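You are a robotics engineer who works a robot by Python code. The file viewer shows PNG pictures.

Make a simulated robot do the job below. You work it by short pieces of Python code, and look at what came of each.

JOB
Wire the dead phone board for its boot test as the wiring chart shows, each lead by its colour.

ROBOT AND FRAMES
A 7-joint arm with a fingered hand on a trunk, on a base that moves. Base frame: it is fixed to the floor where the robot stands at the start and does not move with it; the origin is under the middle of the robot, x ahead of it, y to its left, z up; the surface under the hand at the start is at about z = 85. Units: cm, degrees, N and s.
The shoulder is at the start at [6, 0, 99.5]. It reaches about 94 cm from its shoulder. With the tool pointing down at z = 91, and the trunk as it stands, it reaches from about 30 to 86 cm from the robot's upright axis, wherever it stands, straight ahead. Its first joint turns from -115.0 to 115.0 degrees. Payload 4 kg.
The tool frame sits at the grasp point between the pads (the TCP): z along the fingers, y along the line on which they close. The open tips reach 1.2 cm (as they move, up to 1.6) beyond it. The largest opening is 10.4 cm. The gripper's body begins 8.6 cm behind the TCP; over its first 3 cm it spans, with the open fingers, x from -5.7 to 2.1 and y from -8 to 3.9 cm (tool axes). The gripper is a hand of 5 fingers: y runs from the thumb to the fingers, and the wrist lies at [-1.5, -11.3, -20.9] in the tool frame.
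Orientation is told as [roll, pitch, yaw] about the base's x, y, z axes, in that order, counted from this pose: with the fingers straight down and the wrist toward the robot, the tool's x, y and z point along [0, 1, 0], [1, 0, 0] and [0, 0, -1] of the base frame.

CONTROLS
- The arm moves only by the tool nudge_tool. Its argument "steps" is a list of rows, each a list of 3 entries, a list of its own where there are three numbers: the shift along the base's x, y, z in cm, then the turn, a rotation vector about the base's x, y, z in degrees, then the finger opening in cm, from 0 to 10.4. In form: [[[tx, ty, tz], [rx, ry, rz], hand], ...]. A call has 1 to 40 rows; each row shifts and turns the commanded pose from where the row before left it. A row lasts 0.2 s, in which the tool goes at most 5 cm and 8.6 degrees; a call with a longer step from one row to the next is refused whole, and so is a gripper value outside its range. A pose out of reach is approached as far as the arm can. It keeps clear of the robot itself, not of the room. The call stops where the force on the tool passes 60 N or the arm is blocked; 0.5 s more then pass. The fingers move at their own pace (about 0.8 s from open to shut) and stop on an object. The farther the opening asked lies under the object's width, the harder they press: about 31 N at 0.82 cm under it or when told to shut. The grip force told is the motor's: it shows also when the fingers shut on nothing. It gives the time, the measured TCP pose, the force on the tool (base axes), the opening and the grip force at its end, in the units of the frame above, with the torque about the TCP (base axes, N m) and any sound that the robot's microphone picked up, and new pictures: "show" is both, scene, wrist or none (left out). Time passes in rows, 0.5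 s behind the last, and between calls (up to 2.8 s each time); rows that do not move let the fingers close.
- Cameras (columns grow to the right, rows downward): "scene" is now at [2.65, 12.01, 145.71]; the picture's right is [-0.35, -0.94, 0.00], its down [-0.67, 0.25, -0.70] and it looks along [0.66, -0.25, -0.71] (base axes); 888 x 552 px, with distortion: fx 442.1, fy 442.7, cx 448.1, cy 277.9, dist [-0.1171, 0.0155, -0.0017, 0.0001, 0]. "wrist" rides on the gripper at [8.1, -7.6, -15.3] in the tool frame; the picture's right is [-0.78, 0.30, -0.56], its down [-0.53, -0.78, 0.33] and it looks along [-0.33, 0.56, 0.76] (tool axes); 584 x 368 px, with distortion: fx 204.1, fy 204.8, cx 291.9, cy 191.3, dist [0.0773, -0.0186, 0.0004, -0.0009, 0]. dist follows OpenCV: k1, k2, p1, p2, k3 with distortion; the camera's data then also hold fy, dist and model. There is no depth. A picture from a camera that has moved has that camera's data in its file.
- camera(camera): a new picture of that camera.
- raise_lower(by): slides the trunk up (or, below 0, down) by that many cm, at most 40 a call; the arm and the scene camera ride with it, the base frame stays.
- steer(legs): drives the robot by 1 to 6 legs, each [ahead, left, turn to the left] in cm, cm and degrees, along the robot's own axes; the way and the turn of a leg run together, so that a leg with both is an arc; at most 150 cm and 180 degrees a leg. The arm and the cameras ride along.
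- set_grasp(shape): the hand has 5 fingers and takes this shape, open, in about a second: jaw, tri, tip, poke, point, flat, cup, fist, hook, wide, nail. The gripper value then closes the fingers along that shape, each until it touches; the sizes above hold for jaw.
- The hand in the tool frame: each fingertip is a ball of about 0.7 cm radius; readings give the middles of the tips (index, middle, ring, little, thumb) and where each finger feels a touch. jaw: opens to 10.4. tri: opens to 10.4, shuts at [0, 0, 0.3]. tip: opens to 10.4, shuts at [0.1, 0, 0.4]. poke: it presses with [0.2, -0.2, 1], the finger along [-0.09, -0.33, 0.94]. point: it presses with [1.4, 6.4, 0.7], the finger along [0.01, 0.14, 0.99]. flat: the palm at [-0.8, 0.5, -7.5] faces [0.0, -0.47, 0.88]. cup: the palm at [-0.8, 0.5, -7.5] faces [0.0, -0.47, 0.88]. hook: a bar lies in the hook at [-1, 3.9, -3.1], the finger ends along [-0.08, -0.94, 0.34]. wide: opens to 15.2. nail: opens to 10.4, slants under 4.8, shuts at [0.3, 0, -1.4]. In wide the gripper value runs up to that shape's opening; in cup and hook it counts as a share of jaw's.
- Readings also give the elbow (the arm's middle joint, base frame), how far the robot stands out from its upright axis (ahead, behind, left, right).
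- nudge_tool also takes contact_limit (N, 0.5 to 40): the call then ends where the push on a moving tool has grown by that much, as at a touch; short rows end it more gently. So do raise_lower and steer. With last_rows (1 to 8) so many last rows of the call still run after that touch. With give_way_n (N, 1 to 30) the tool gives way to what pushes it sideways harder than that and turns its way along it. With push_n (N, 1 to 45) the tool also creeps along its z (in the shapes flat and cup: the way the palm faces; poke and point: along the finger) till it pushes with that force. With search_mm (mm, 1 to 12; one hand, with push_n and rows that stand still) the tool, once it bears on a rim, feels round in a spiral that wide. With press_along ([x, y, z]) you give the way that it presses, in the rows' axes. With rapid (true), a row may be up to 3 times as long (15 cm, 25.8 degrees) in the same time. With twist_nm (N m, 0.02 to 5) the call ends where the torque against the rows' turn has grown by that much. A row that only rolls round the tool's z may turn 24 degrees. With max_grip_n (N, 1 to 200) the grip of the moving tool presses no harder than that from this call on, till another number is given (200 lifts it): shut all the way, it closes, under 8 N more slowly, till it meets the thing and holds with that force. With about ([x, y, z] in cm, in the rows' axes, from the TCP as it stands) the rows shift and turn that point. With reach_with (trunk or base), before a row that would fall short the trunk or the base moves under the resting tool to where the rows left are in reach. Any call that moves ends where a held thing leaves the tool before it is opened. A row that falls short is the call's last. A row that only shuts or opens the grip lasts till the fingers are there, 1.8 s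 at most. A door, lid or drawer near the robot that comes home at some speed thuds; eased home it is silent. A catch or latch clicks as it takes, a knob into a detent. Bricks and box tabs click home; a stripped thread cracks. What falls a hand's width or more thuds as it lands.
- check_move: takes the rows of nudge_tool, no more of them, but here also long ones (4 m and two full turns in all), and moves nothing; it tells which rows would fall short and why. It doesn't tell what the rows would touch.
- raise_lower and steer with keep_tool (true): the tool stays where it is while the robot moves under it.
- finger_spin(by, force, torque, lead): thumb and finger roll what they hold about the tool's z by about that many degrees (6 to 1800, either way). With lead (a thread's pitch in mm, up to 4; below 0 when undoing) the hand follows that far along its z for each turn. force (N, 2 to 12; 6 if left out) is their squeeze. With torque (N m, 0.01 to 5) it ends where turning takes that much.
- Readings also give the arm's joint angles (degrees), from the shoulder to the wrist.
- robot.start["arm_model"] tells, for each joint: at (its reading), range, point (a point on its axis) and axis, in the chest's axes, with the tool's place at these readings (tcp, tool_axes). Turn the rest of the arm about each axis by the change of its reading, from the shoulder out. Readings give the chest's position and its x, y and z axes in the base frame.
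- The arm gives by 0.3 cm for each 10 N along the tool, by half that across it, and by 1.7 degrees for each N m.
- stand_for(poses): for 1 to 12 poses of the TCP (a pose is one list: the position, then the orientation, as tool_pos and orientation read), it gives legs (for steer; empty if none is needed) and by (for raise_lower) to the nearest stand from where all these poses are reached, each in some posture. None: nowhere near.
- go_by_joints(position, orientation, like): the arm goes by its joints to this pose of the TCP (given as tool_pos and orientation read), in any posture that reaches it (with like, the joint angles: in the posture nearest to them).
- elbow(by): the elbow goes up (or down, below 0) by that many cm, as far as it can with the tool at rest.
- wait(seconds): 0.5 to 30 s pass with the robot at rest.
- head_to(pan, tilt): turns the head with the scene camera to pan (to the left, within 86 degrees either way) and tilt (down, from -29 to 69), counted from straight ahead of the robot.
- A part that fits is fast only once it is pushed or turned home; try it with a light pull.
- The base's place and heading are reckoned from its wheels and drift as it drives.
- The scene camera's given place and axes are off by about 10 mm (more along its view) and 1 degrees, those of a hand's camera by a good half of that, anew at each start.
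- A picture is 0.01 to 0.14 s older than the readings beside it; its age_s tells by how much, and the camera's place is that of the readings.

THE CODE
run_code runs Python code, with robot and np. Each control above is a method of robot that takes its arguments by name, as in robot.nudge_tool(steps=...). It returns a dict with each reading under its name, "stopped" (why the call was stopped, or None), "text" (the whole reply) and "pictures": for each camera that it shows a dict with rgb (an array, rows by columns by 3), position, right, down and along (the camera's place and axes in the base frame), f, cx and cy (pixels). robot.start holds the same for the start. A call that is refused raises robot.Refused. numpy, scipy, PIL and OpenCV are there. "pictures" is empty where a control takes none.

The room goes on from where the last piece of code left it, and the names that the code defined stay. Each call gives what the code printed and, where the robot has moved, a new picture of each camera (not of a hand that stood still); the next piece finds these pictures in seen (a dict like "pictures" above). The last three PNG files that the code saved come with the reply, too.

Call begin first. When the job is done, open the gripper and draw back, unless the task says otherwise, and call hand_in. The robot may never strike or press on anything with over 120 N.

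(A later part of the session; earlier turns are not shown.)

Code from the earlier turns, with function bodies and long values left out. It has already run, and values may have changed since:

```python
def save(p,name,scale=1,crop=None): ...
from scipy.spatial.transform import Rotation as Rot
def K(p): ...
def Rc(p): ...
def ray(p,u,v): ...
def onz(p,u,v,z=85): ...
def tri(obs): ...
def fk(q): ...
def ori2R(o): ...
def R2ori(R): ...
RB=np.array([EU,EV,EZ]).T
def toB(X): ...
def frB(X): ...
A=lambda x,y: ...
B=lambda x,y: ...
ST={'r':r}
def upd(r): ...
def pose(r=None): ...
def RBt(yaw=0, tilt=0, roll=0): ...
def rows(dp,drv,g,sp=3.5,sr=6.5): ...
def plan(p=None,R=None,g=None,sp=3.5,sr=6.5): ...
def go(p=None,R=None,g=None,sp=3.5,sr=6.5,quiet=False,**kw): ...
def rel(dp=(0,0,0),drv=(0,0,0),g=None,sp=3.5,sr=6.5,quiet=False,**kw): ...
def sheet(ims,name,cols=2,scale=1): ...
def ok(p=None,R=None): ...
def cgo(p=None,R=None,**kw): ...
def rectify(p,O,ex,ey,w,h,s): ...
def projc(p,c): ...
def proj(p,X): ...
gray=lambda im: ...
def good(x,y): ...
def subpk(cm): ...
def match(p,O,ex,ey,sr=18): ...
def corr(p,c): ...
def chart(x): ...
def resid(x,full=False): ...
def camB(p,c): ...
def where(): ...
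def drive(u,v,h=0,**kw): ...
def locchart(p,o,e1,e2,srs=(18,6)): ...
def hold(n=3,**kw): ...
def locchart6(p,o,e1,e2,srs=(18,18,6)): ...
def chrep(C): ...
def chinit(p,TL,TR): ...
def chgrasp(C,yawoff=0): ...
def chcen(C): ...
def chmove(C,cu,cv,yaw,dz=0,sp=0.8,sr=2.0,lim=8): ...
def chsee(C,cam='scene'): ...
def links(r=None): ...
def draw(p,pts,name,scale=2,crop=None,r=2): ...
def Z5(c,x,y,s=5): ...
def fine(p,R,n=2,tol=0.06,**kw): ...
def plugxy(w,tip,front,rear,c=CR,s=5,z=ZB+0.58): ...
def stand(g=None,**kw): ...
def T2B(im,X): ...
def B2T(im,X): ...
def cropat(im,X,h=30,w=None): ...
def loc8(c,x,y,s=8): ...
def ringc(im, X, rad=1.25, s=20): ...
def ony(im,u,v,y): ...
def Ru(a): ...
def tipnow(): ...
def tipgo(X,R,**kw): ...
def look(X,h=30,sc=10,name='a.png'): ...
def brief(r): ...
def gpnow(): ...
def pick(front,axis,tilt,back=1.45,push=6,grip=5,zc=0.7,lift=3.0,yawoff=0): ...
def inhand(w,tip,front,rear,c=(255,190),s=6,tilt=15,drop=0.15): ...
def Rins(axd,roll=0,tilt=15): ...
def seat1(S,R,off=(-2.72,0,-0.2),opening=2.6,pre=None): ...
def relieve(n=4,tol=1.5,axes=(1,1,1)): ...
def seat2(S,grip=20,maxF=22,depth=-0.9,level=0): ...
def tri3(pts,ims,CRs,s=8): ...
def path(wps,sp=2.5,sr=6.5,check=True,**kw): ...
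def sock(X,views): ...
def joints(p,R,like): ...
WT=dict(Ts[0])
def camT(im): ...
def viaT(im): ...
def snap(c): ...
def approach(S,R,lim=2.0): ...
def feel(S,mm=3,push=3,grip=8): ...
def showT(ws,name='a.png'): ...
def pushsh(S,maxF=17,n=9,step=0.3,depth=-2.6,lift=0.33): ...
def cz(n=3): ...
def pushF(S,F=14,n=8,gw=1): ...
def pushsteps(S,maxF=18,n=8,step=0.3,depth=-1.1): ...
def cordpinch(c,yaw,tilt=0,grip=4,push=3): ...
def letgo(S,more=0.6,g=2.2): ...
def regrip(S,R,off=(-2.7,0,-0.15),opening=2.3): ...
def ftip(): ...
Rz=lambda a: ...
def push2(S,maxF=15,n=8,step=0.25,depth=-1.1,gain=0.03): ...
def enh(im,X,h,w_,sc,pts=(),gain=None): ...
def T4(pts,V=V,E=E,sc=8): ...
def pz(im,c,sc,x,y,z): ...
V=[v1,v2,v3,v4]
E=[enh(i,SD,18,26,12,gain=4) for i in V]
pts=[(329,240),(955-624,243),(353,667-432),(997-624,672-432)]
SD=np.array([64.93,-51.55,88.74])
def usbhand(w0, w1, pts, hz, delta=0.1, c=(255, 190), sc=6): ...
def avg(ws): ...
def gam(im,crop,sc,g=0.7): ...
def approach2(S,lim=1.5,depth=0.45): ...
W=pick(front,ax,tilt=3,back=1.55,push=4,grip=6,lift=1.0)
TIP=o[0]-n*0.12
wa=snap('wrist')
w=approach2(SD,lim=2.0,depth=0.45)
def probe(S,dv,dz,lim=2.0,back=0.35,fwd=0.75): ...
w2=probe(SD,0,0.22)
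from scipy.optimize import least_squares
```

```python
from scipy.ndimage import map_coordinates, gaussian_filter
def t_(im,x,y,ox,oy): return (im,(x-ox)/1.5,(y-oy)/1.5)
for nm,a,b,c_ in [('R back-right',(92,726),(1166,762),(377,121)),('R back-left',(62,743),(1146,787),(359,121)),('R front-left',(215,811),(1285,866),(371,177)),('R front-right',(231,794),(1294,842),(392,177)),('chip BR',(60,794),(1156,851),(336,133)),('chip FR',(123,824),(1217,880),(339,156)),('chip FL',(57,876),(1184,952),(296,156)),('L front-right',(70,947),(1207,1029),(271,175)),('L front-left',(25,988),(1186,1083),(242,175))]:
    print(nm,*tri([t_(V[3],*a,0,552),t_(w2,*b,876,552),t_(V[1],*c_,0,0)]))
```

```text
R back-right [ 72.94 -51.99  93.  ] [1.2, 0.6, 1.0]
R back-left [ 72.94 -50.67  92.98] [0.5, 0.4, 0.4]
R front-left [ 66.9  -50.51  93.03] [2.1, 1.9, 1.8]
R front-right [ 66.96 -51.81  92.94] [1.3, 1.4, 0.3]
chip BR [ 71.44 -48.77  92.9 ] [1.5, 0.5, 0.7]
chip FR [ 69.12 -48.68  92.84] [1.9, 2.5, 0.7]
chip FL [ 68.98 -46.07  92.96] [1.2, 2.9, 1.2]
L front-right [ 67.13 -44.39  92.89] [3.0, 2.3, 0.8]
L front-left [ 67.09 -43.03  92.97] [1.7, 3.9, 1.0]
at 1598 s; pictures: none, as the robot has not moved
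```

```python
# model in fixture frame F (origin near slot); params
def camP(im,d):
    q=dict(im); Rm=Rot.from_rotvec(d[3:]).as_matrix()@Rc(im); q['right'],q['down'],q['along']=Rm.T; q['position']=im['position']+d[:3]; return q
M0=np.array([66.95,72.94,-51.9,-50.6,-44.42,-43.08,93.0, 69.05,71.45,-48.72,-46.1,92.9,-1.0])
def rects(M):
    out=[]; Rm=Rz(M[12]); c0=np.array([67,-51.5,0])
    for u1,u2,v1_,v2_,z in [(M[0],M[1],M[2],M[3],M[6]),(M[0],M[1],M[4],M[5],M[6]),(M[7],M[8],M[9],M[10],M[11])]:
        P=np.array([[u1,v1_,z],[u2,v1_,z],[u2,v2_,z],[u1,v2_,z]]); out.append((P-c0)@Rm.T+c0)
    return out
def edges(im,M,rad=4):
    g=gaussian_filter(np.asarray(im['rgb'],float).mean(2),0.6); obs=[]
    for ri,P in enumerate(rects(M)):
        cen=proj(im,P.mean(0))[0]
        for k in range(4):
            A,B=P[k],P[(k+1)%4]; L=np.linalg.norm(A-B); n_=max(3,int(L*2.5))
            for t in np.linspace(0.2/L+0.08,1-0.2/L-0.08,n_):
                X=A+(B-A)*t; p=proj(im,X)[0]; q=proj(im,X+(B-A)*0.01)[0]
                if not(8<p[0]<576 and 8<p[1]<360): continue
                nn=np.array([q[1]-p[1],p[0]-q[0]]); nn/=np.linalg.norm(nn)
                if nn@(p-cen)<0: nn=-nn
                ss=np.arange(-rad,rad+.01,0.2); pr=map_coordinates(g,[p[1]+ss*nn[1],p[0]+ss*nn[0]],order=3,prefilter=False)
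                gr=-np.gradient(pr); i=np.argmax(gr)
                if i<2 or i>len(ss)-3 or gr[i]<1.5: continue
                wgt=np.clip(gr[max(0,i-5):i+6]-gr[i]*0.6,0,None); s_=(wgt@ss[max(0,i-5):i+6])/wgt.sum()
                obs.append((ri,k,t,p+s_*nn,nn))
    return obs
def eres(im,M,obs):
    Rs_=rects(M); X=np.array([Rs_[ri][k]+(Rs_[ri][(k+1)%4]-Rs_[ri][k])*t for ri,k,t,_,_ in obs])
    return ((proj(im,X)-np.array([o[3] for o in obs]))*np.array([o[4] for o in obs])).sum(1)
IMS=V+[wa,w,w2]
slot=[(e_[1][0]+(x+.5)/12-.5,e_[1][1]+(y+.5)/12-.5) for e_,(x,y) in zip(E,pts)]
x=np.r_[M0,SD,np.zeros(6*len(IMS))]
for it in range(3):
    OB=[edges(camP(im,x[16+6*i:22+6*i]),x[:13],4 if it==0 else 2.5) for i,im in enumerate(IMS)]
    def f(x):
        r_=[]
        for i,im in enumerate(IMS):
            d=x[16+6*i:22+6*i]; q=camP(im,d)
            if OB[i]: r_.append(eres(q,x[:13],OB[i])/0.5)
            r_.append(d[:3]/0.08); r_.append(d[3:]/np.radians(0.3))
            if i<4: r_.append((proj(q,x[13:16])[0]-slot[i])/0.2)
        return np.concatenate(r_)
    sol=least_squares(f,x,loss='soft_l1'); x=sol.x
    print(it,[len(o) for o in OB],np.sqrt(np.mean(sol.fun**2)))
MF=x[:13]; SDF=x[13:16]; print(MF,SDF)
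for i,im in enumerate(IMS): print(np.round(x[16+6*i:19+6*i],2),np.round(np.degrees(x[19+6*i:22+6*i]),2))
def fix(im):
    d=np.zeros(6)
    for it in range(3):
        ob=edges(camP(im,d),MF,4 if it==0 else 2.5)
        d=least_squares(lambda d: np.r_[eres(camP(im,d),MF,ob)/0.5,d[:3]/0.15,d[3:]/np.radians(0.4)],d,loss='soft_l1').x
    return camP(im,d)
def vtip(im,T=None):
    q=fix(im); T=TIP if T is None else T
    return q['position']+Rc(q)@(Rc(WT).T@(T-WT['position']))-SDF
for im in (wa,w,w2): print(vtip(im))
```

```text
0 [92, 92, 52, 61, 65, 91, 92] 0.7133456107854474
1 [92, 92, 51, 61, 66, 90, 90] 0.4026154456108332
2 [92, 92, 51, 61, 66, 90, 90] 0.4046154764920763
[ 66.95  72.94 -51.83 -50.45 -44.42 -43.02  93.08  68.94  71.36 -48.64 -46.02  92.95  -1.33] [ 64.89 -51.56  88.73]
[0.02 0.01 0.04] [-0.05  0.19 -0.03]
[-0.01 -0.01  0.13] [-0.    0.26 -0.08]
[-0.02 -0.02 -0.07] [ 0.02  0.01 -0.  ]
[ 0.05 -0.03 -0.03] [ 0.09 -0.15 -0.15]
[-0.06 -0.02 -0.11] [ 0.03 -0.27 -0.03]
[ 0.03  0.   -0.02] [-0.1  -0.04  0.12]
[-0.01  0.09  0.08] [-0.07  0.08  0.07]
[-4.84 -0.45  0.05]
[ 0.2   0.02 -0.14]
[0.22 0.04 0.21]
at 1598 s; pictures: none, as the robot has not moved
```

```python
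def probe2(tv,tz,lim=2.0,back=0.35,fwd=0.85,maxF=None):
    rel([-back,0,0],sp=0.2,quiet=True)
    for i in range(3):
        e=vtip(snap('wrist')); d=np.array([0,tv-e[1],tz-e[2]])
        if np.abs(d).max()<0.05: break
        rel(d,sp=0.2,quiet=True)
    print('pre',e,i)
    r=rel([fwd,0,0],sp=0.06,contact_limit=lim,quiet=True); w=snap('wrist')
    print('end',vtip(w),'F',toB(r['wrist_force']),'gap',r['finger_gap'],r['gripper_force'],(r['stopped'] or '')[:20],[l for l in r['text'].split('\n') if 'heard' in l])
    return w
w3=probe2(0,0.02)
sheet([gam(i,(252,200,322,256),11) for i in (w2,w3)],'a.png',2)
```

```text
pre [-0.08 -0.03 -0.03] 2
end [0.22 0.09 0.04] F [-1.6  -0.22  0.3 ] gap 0.73 5.8 stopped in row 10: t []
at 1603 s; pictures: scene, wrist, a.png
```

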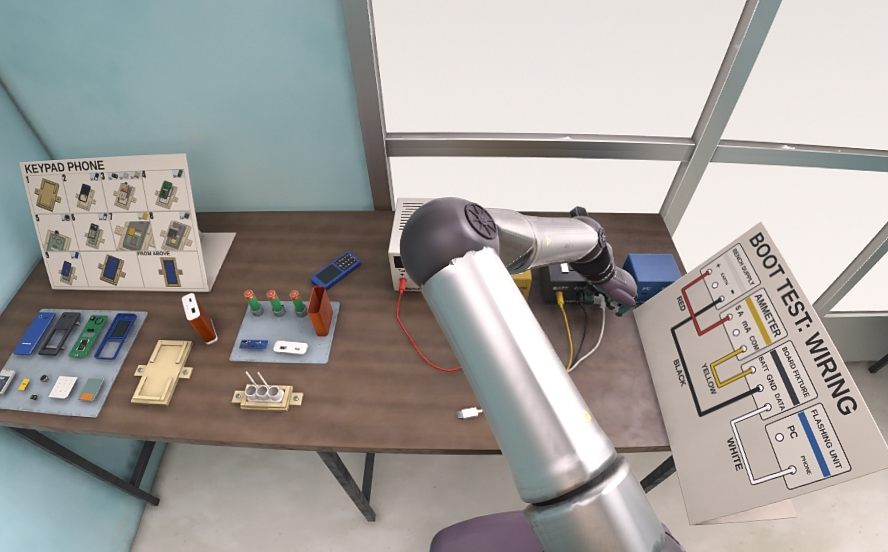

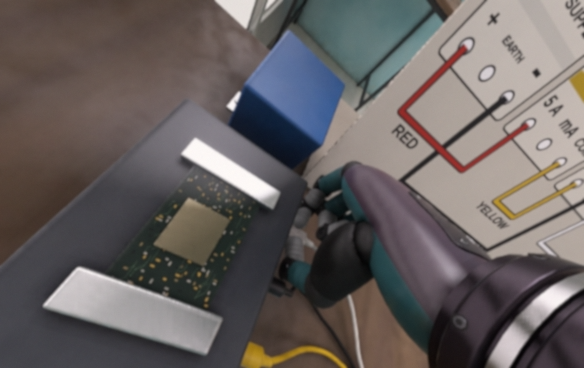

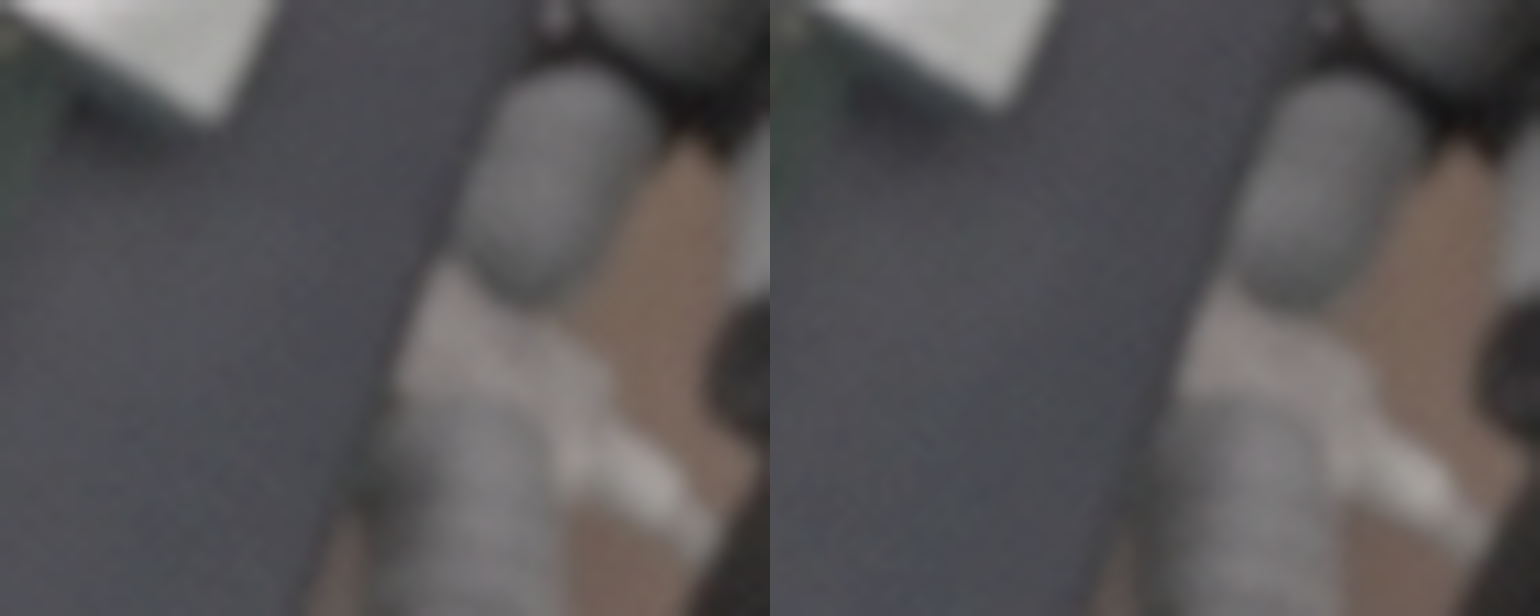

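```python
w4=probe2(0,0.7,back=0.55,fwd=0.9)
sheet([gam(i,(252,200,322,256),11) for i in (w3,w4)],'a.png',2)
```

```text
pre [-0.33 -0.03  0.68] 1
end [0.3  0.05 0.74] F [-0.91  0.69  0.2 ] gap 0.7 5.7 stopped in row 15: t []
at 1609 s; pictures: scene, wrist, a.png
```

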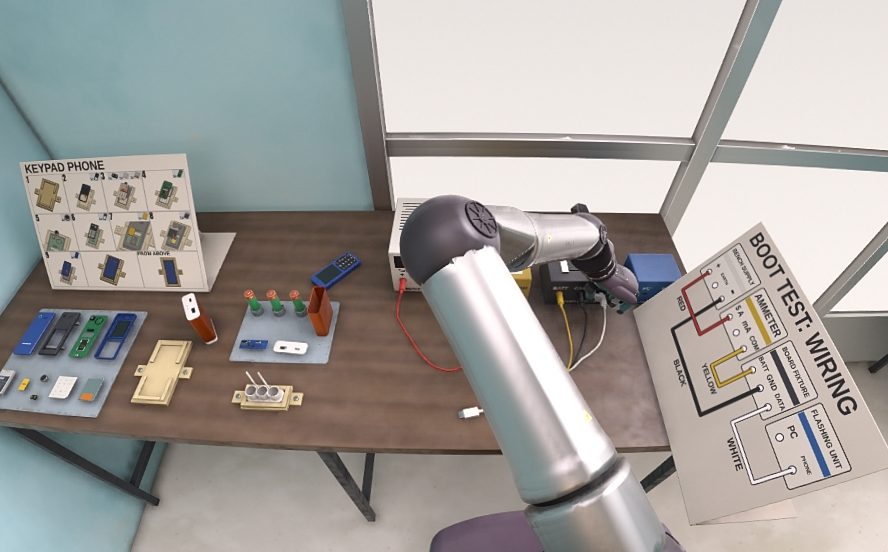

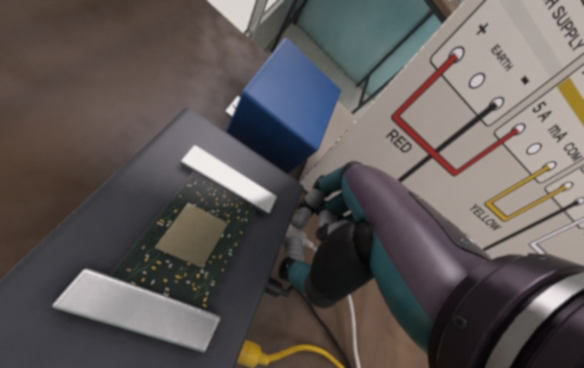

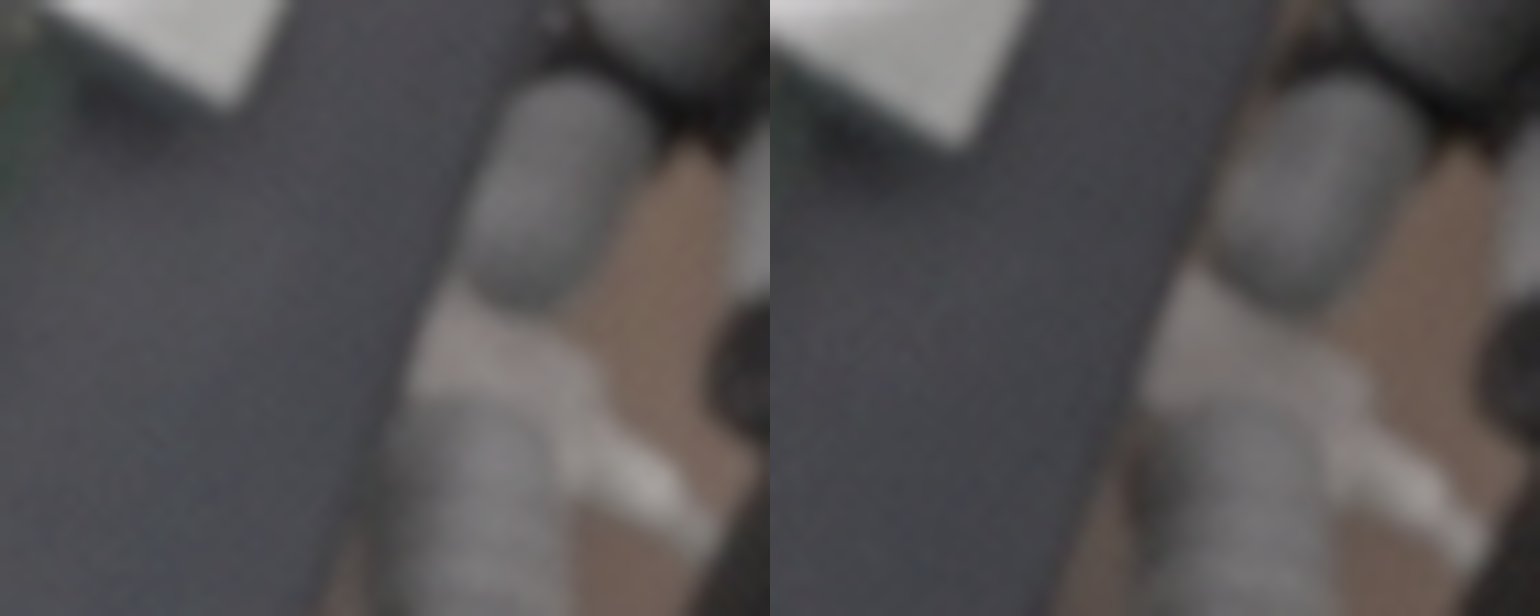

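```python
def ft(n=3):
    F=[];T=[]
    for i in range(n):
        r=upd(robot.nudge_tool(steps=stand()*2)); F.append(toB(r['mean force'])); T.append(RB.T@np.array(r['torque']))
    return np.mean(F,0),np.mean(T,0)*100
rel([0.15,0,0],sp=0.05,quiet=True); a=ft(); print(a, ST['r'].get('touch'), vtip(snap('wrist')))
rel([-1.6,0,0],sp=0.2,quiet=True); b=ft(); print(b, ST['r'].get('touch'),ST['r']['finger_gap'])
w5=snap('wrist'); s=snap('scene')
sheet([gam(i,(255,200,325,260),11) for i in (wa,w5)],'a.png',2)
c2=cropat(s,SD,30); save(draw(s,[SD,tipnow()],None,12,c2),'b.png')
```

```text
(array([-2.44, -0.52,  0.04]), array([-0.04, -2.43, -1.  ])) [[0.02, 0.41, -0.82], None, None, None, [-0.16, -0.8, -0.73]] [0.44 0.09 0.8 ]
(array([0.12, 0.02, 0.04]), array([ 1.4 , -1.35,  1.33])) [[-0.04, 0.47, -0.86], None, None, None, [-0.11, -0.82, -0.84]] 0.7
at 1615 s; pictures: scene, wrist, a.png, b.png
```

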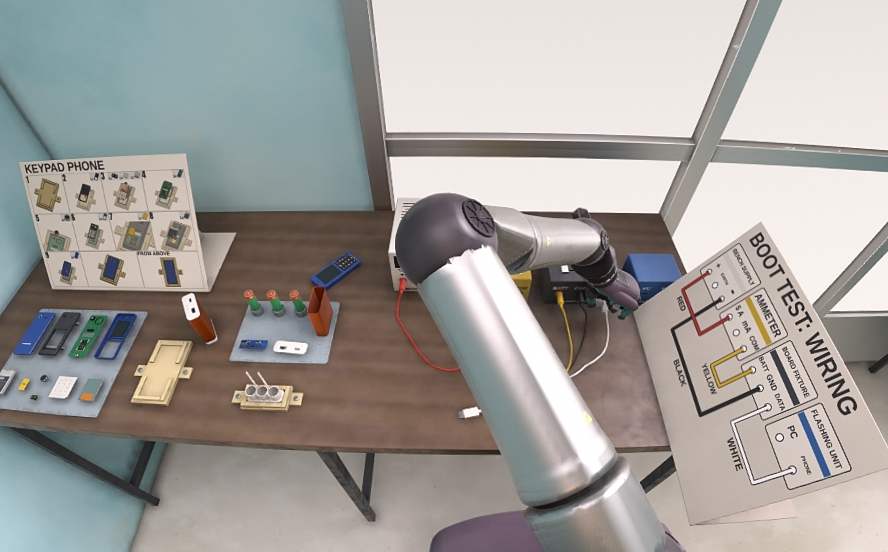

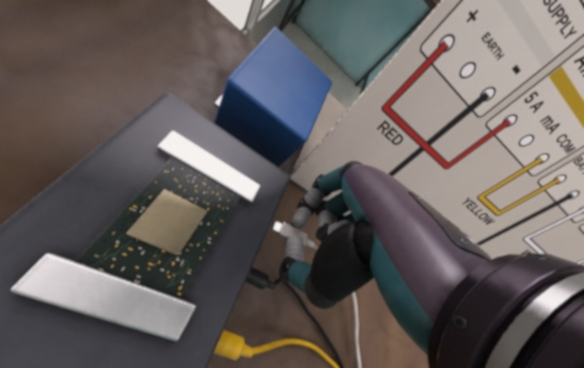

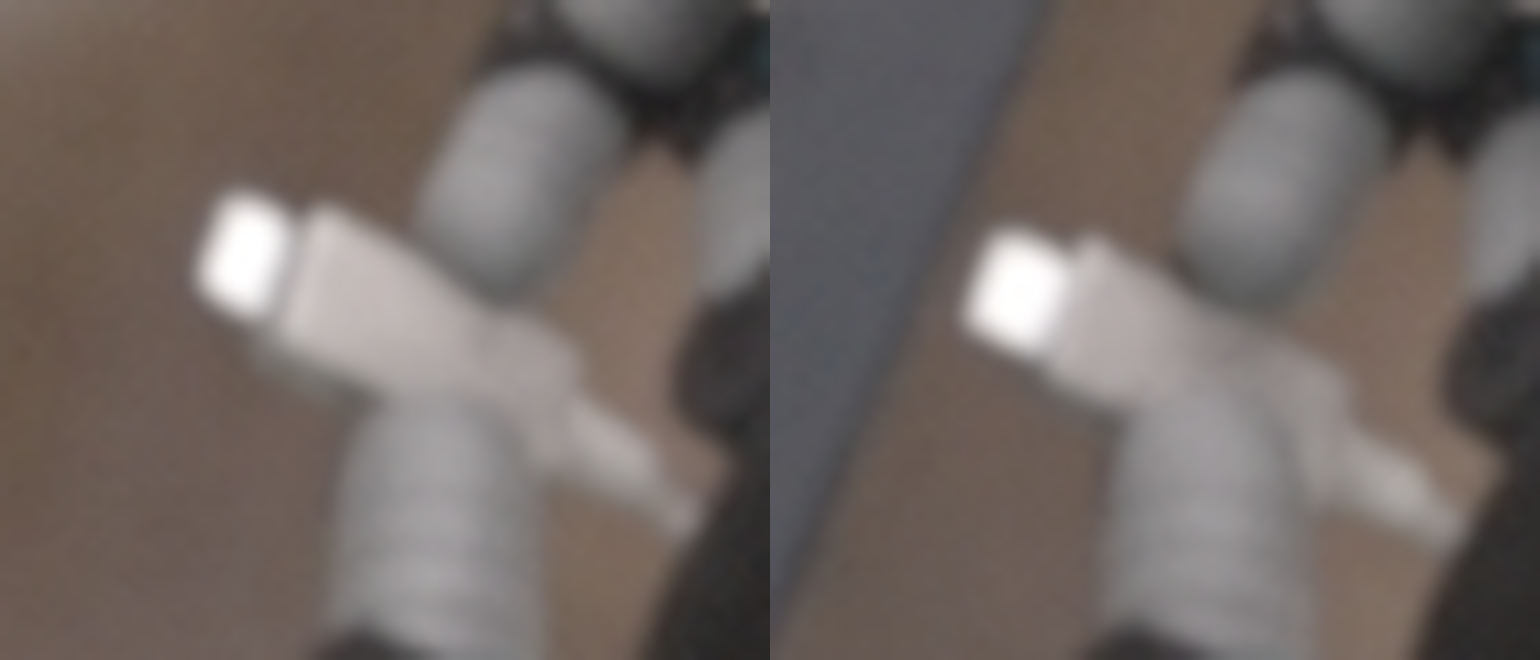

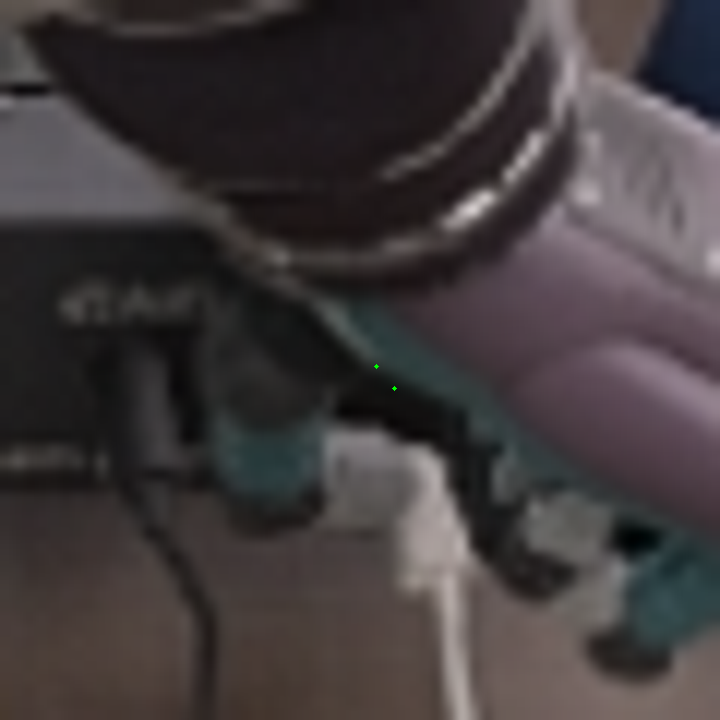

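```python
def rayT(im,c,sc,x,y): return ray(camT(im),c[0]+(x+.5)/sc-.5,c[1]+(y+.5)/sc-.5)
bef=[(212,232),(325,205),(583,358)]; aft=[(210,273),(320,237),(575,392)]
o,n=usbhand(W[1],wa,bef,[.45,.68,.68],0.05,c=(255,200),sc=11); print(o)
for P_,a in zip(o,aft):
    o_,d=rayT(w5,(255,200),11,*a); X=o_+d*(P_[1]-o_[1])/d[1]; X2=o_+d*(P_[0]-o_[0])/d[0]; print(X,X-P_,'| x const',X2-P_)
T=np.array([ST['r']['fingertips'] for i in range(1)]); print(T[0][[0,4]])
```

```text
[array([ 2.6 , -0.13, -1.12]), array([ 1.89,  0.44, -1.39]), array([-0.73,  0.43, -1.53])]
[ 2.23 -0.13 -0.49] [-0.37  0.    0.63] | x const [ 0.   -0.43 -0.26]
[ 1.61  0.44 -0.89] [-0.29  0.    0.5 ] | x const [ 0.   -0.32 -0.11]
[-1.11  0.43 -0.96] [-0.39  0.    0.57] | x const [ 0.   -0.31 -0.02]
[[ 0.41  1.05 -1.34]
 [ 0.34 -1.27 -1.5 ]]
at 1615 s; pictures: none, as the robot has not moved
```

```python
TIP=np.array([2.3,-0.17,-0.47])
p,R=pose(); Ri=Ru(-2)@R
go(SDF+[-0.9,0,0]-Ri@TIP,Ri,sp=0.2,sr=1,contact_limit=2.5)
w6=snap('wrist')
w7=probe2(0,0,lim=3.5,back=-0.3,fwd=1.15)
print(ST['r'].get('touch'))
sheet([gam(i,(255,200,325,260),8) for i in (w5,w6,w7)],'a.png',3)
```

```text
t 1615.6 p [ 61.72 -51.54  88.13] F [ 0.84 -0.81 -0.4 ] gap 0.7 gf 5.9 q [-30  68 -56  92  28  35  70]  touch: [[0.05, 0.47, -0.76], -, -, -, [-0.09, -0.86, -0.83]]
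pre [-0.65 -0.02 -0.02] 0
end [ 0.47 -0.01  0.03] F [-2.72  0.1   0.4 ] gap 0.69 5.7  []
[[-0.09, 0.48, -0.7], None, None, None, [-0.16, -0.77, -0.69]]
at 1621 s; pictures: scene, wrist, a.png
```

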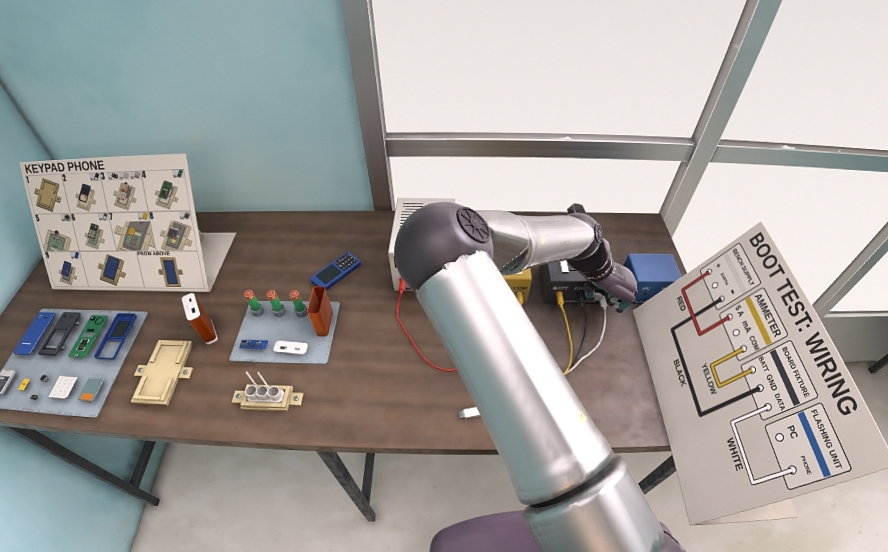

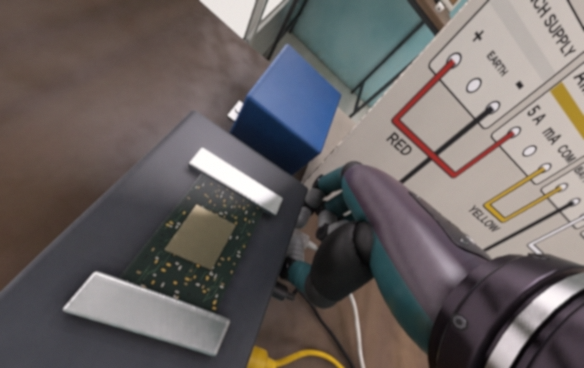

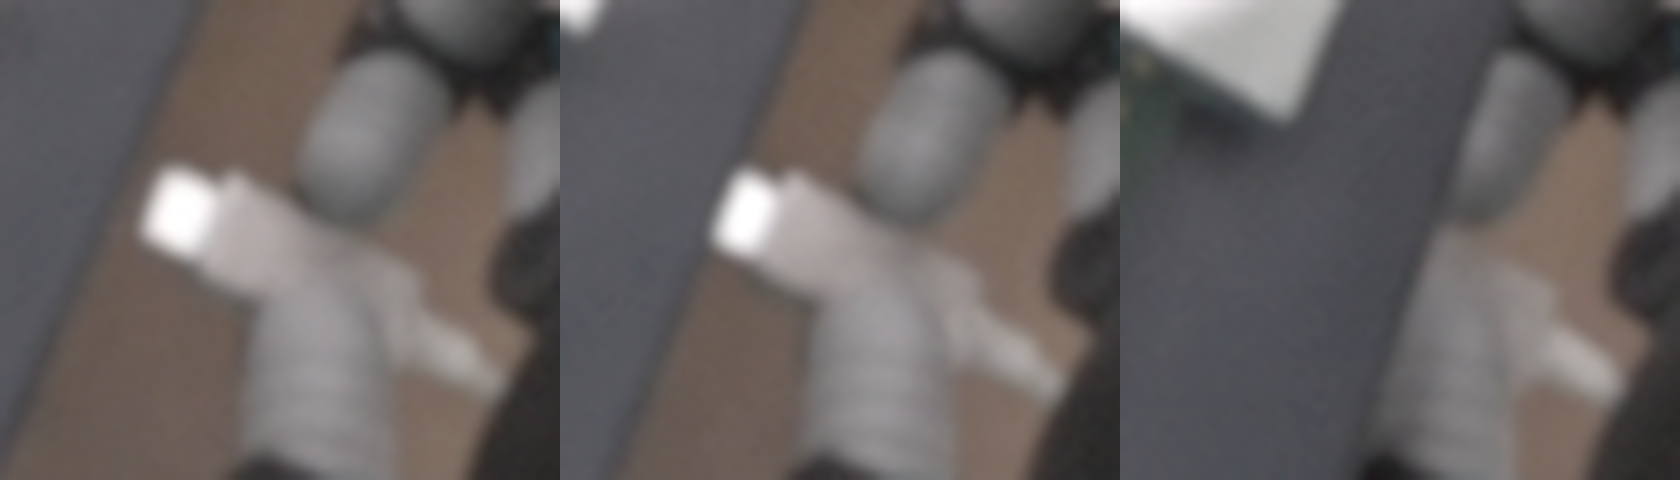

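```python
rel([-0.1,0,0],sp=0.1,quiet=True); print(ft(2)); a0=snap('wrist'); print(vtip(a0))
rel([0,-0.25,0],sp=0.08,quiet=True); print(ft(2)); a1=snap('wrist'); print(vtip(a1))
rel([0,0.5,0],sp=0.08,quiet=True); print(ft(2)); a2=snap('wrist'); print(vtip(a2))
rel([0,-0.25,0],sp=0.08,quiet=True); print(ft(2)); a3=snap('wrist'); print(vtip(a3),ST['r'].get('touch'),ST['r']['finger_gap'])
sheet([gam(i,(280,215,325,260),10) for i in (a0,a1,a2,a3)],'a.png',4)
```

```text
(array([-0.24, -0.16, -0.21]), array([-0.65,  2.41,  1.5 ]))
[ 0.39 -0.05 -0.02]
(array([-0.12,  0.09, -0.28]), array([ 1.58, -0.09,  1.  ]))
[ 0.38 -0.2  -0.04]
(array([-0.05, -0.46,  0.03]), array([ 0.65, -2.41,  0.  ]))
[0.36 0.31 0.02]
(array([-0.12,  0.05, -0.33]), array([-0.09, -1.58,  0.  ]))
[0.34 0.08 0.01] [[-0.03, 0.53, -0.72], None, None, None, [-0.11, -0.76, -0.73]] 0.69
at 1630 s; pictures: scene, wrist, a.png
```

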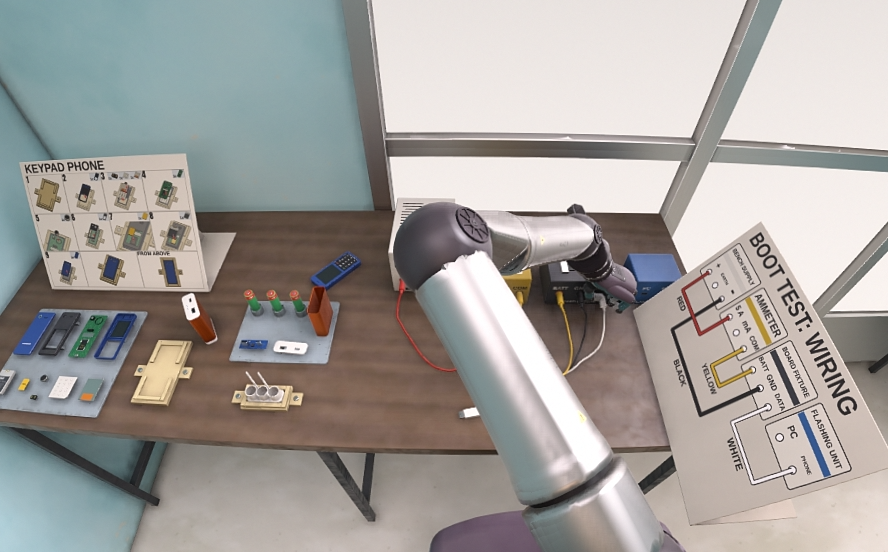

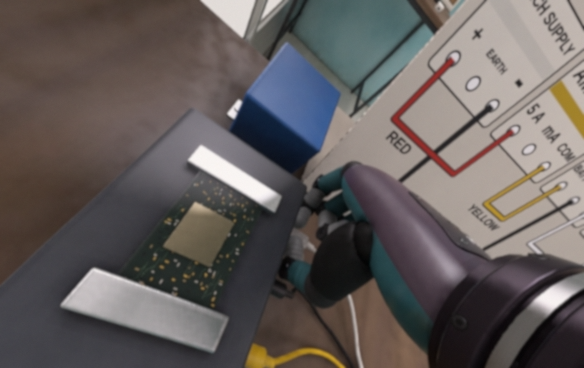

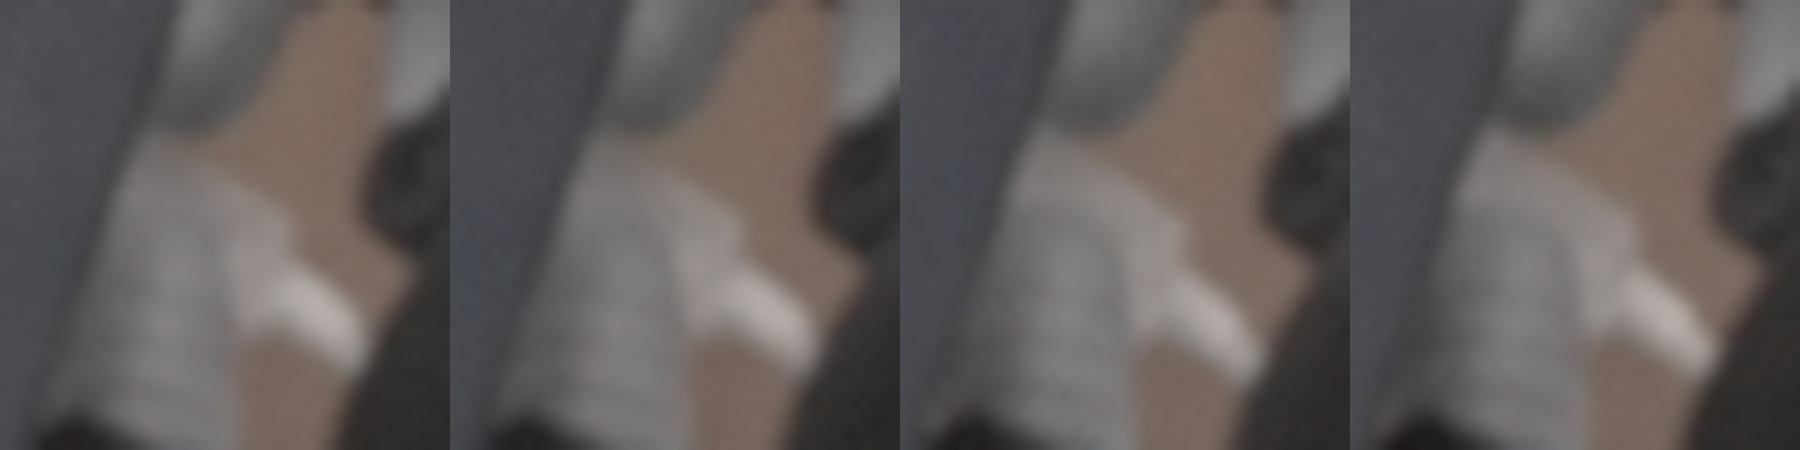

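```python
rel([0.05,-0.08,0],sp=0.08,quiet=True)
A=[snap('wrist')]
for g_ in (9,13):
    r=upd(robot.nudge_tool(steps=stand(0)*5,max_grip_n=g_)); cz(3); A.append(snap('wrist'))
    if r['stopped'] or r['finger_gap']<0.5: break
print(vtip(A[-1]))
sheet([gam(i,(280,215,325,260),10) for i in A],'a.png',3)
```

```text
touch [[0.20333333333333334, 0.41, -0.82], [0.006666666666666667, -0.8000000000000002, -0.7000000000000001]] tips [[0.39, 0.84, -1.37], [0.36, -1.47, -1.35]] gap 0.69 gf 9.5
touch [[0.08333333333333333, 0.36000000000000004, -0.7266666666666666], [0.013333333333333334, -0.82, -0.5866666666666666]] tips [[0.45, 0.87, -1.36], [0.37, -1.28, -1.43]] gap 0.54 gf 12.5
[ 0.42 -0.14  0.01]
at 1634 s; pictures: scene, wrist, a.png
```

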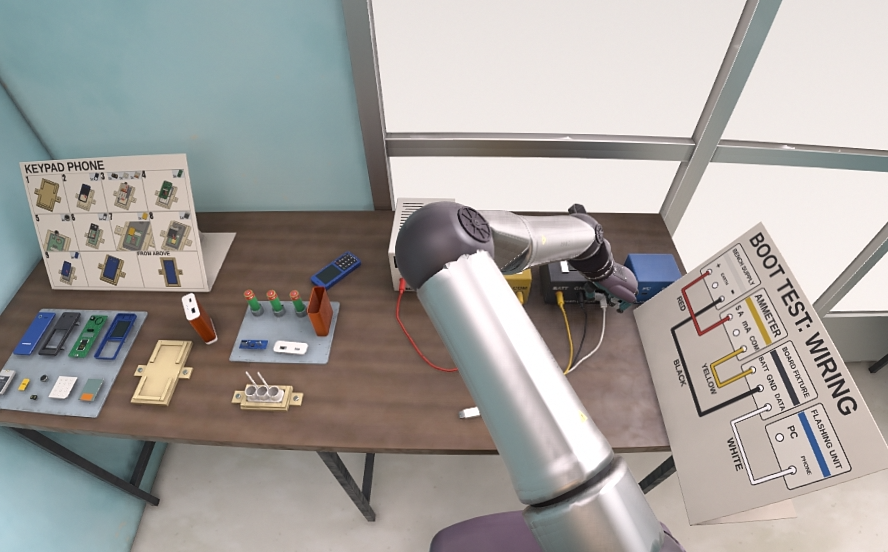

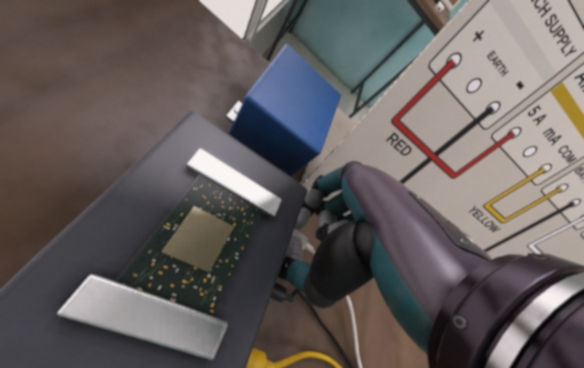

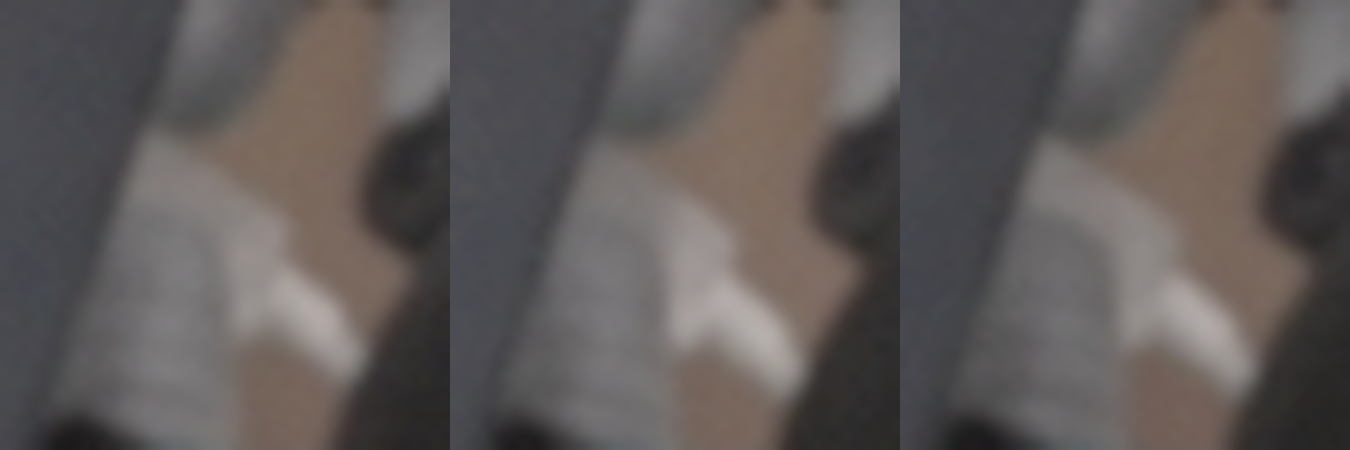

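```python
def steps_usb(n,step=0.12,maxF=9,vt=True):
    A=[]; snapd=False
    for i in range(n):
        r=rel([step,0,0],sp=0.06,quiet=True); txt=r['text']; stp=r['stopped']
        r=upd(robot.nudge_tool(steps=stand()*2)); txt+='\n'+r['text']; F=toB(r['mean force']); w=snap('wrist'); A.append(w)
        t=r.get('touch'); print(vtip(w) if vt else tipnow(),F,r['finger_gap'],r['gripper_force'],t and (t[0],t[4]),stp or '',[l for l in txt.split('\n') if 'heard' in l])
        if 'heard' in txt: snapd=True; break
        if stp or r['stopped'] or F[0]<-maxF: break
    return A,snapd
rel([0,0.1,0],sp=0.08,quiet=True)
A,sn=steps_usb(4,maxF=7)
sheet([gam(i,(280,215,325,260),10) for i in A],'a.png',4)
```

```text
[ 0.45  0.03 -0.02] [-2.39 -0.54  0.53] 0.53 12.8 ([0.11, 0.42, -0.75], [0.0, -0.83, -0.64])  []
[ 0.57 -0.03  0.01] [-3.44 -1.08  0.39] 0.52 12.6 ([-0.07, 0.44, -0.71], [-0.11, -0.78, -0.73])  []
[ 0.64 -0.01 -0.07] [-3.82 -1.13  0.15] 0.52 13.8 ([0.01, 0.54, -0.78], [-0.15, -0.85, -0.7])  []
[ 0.68 -0.08 -0.05] [-4.58 -0.91  0.54] 0.53 13.0 ([-0.14, 0.54, -0.83], [-0.24, -0.78, -0.72])  []
at 1639 s; pictures: scene, wrist, a.png
```

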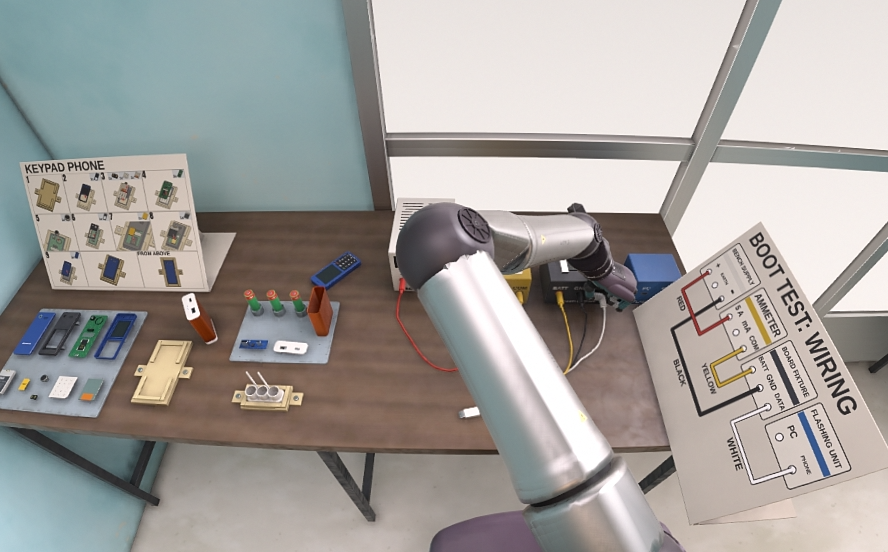

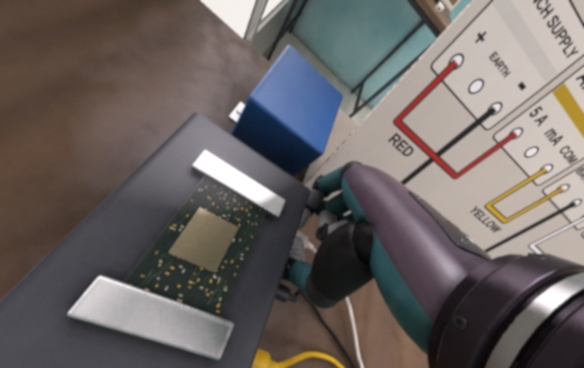

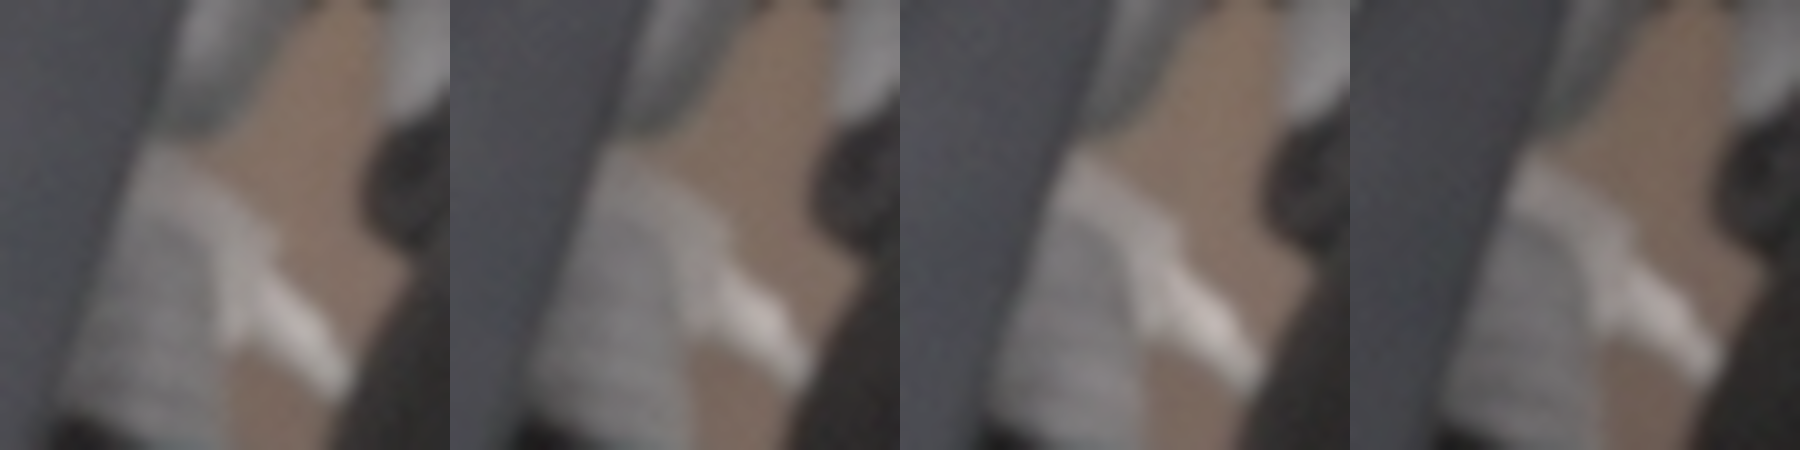

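```python
A,sn=steps_usb(5,maxF=10)
sheet([gam(i,(280,215,325,260),8) for i in A],'a.png',5)
```

```text
[ 0.77 -0.05 -0.06] [-6.06 -0.59  0.54] 0.52 12.8 ([0.03, 0.5, -0.68], [-0.26, -0.74, -0.72])  []
[ 1.08  0.03 -0.08] [-3.73 -0.72 -0.14] 0.52 12.9 ([0.05, 0.37, -0.63], [0.02, -0.81, -0.7])  []
[1.08 0.05 0.  ] [-5.23  0.28 -0.04] 0.53 13.1 ([0.01, 0.4, -0.67], [-0.04, -0.76, -0.67])  []
[ 1.1   0.03 -0.04] [-7.06  0.69  0.24] 0.53 12.7 ([-0.02, 0.39, -0.69], [-0.07, -0.86, -0.69])  []
[ 1.36  0.01 -0.03] [-4.01  0.08  0.03] 0.54 13.4 ([-0.1, 0.46, -0.76], [0.1, -0.91, -0.72])  []
at 1646 s; pictures: scene, wrist, a.png
```

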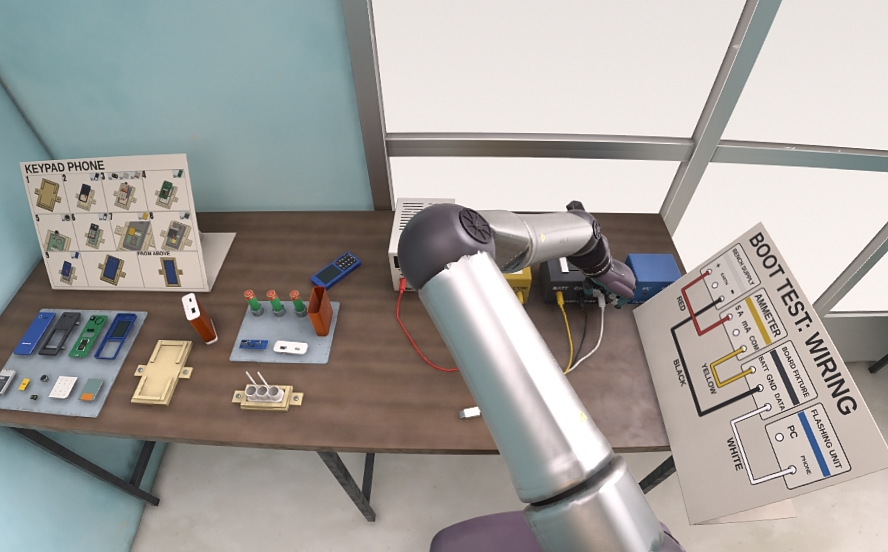

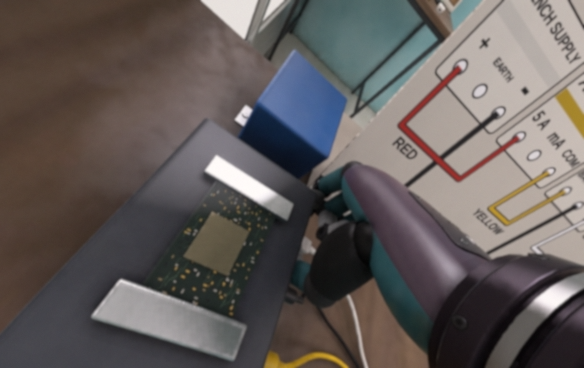

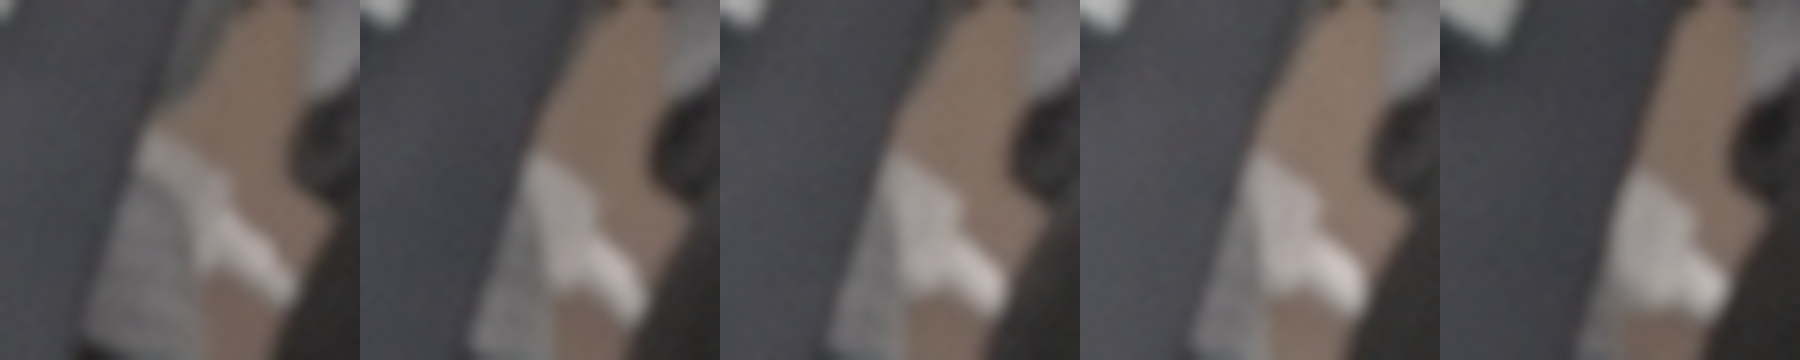

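```python
rel([-0.2,0,0],sp=0.1,quiet=True); print(ft(1))
rel(g=1.9,quiet=True); hold(2)
rel([-0.7,-0.2,3.5],sp=0.5,contact_limit=3,quiet=True)
cgo(np.array([57,-52,91.]),RBt(-85,20),sp=0.8,sr=2.5,contact_limit=3)
w=snap('wrist'); q=fix(w); save(draw(q,[SDF,SDF+[-2.62,0,0.34],SDF+[0,0,.34]],None,10,cropat(w,SD+[-1.5,0,0],40,50)),'a.png')
```

```text
(array([-1.68,  0.27, -0.67]), array([-0.19, -3.16,  1.  ]))
t 1648.7 p [ 63.98 -51.71  88.2 ] F [ 0.37 -0.02  0.05] gap 2.04 gf 0.0 q [-28  70 -56  86  27  38  72] 
t 1653.8 p [ 56.95 -52.01  91.01] F [-0.08  0.29 -0.4 ] gap 2.04 gf 0.2 q [-31  54 -49 116  31   1  65]
at 1654 s; pictures: scene, wrist, a.png
```

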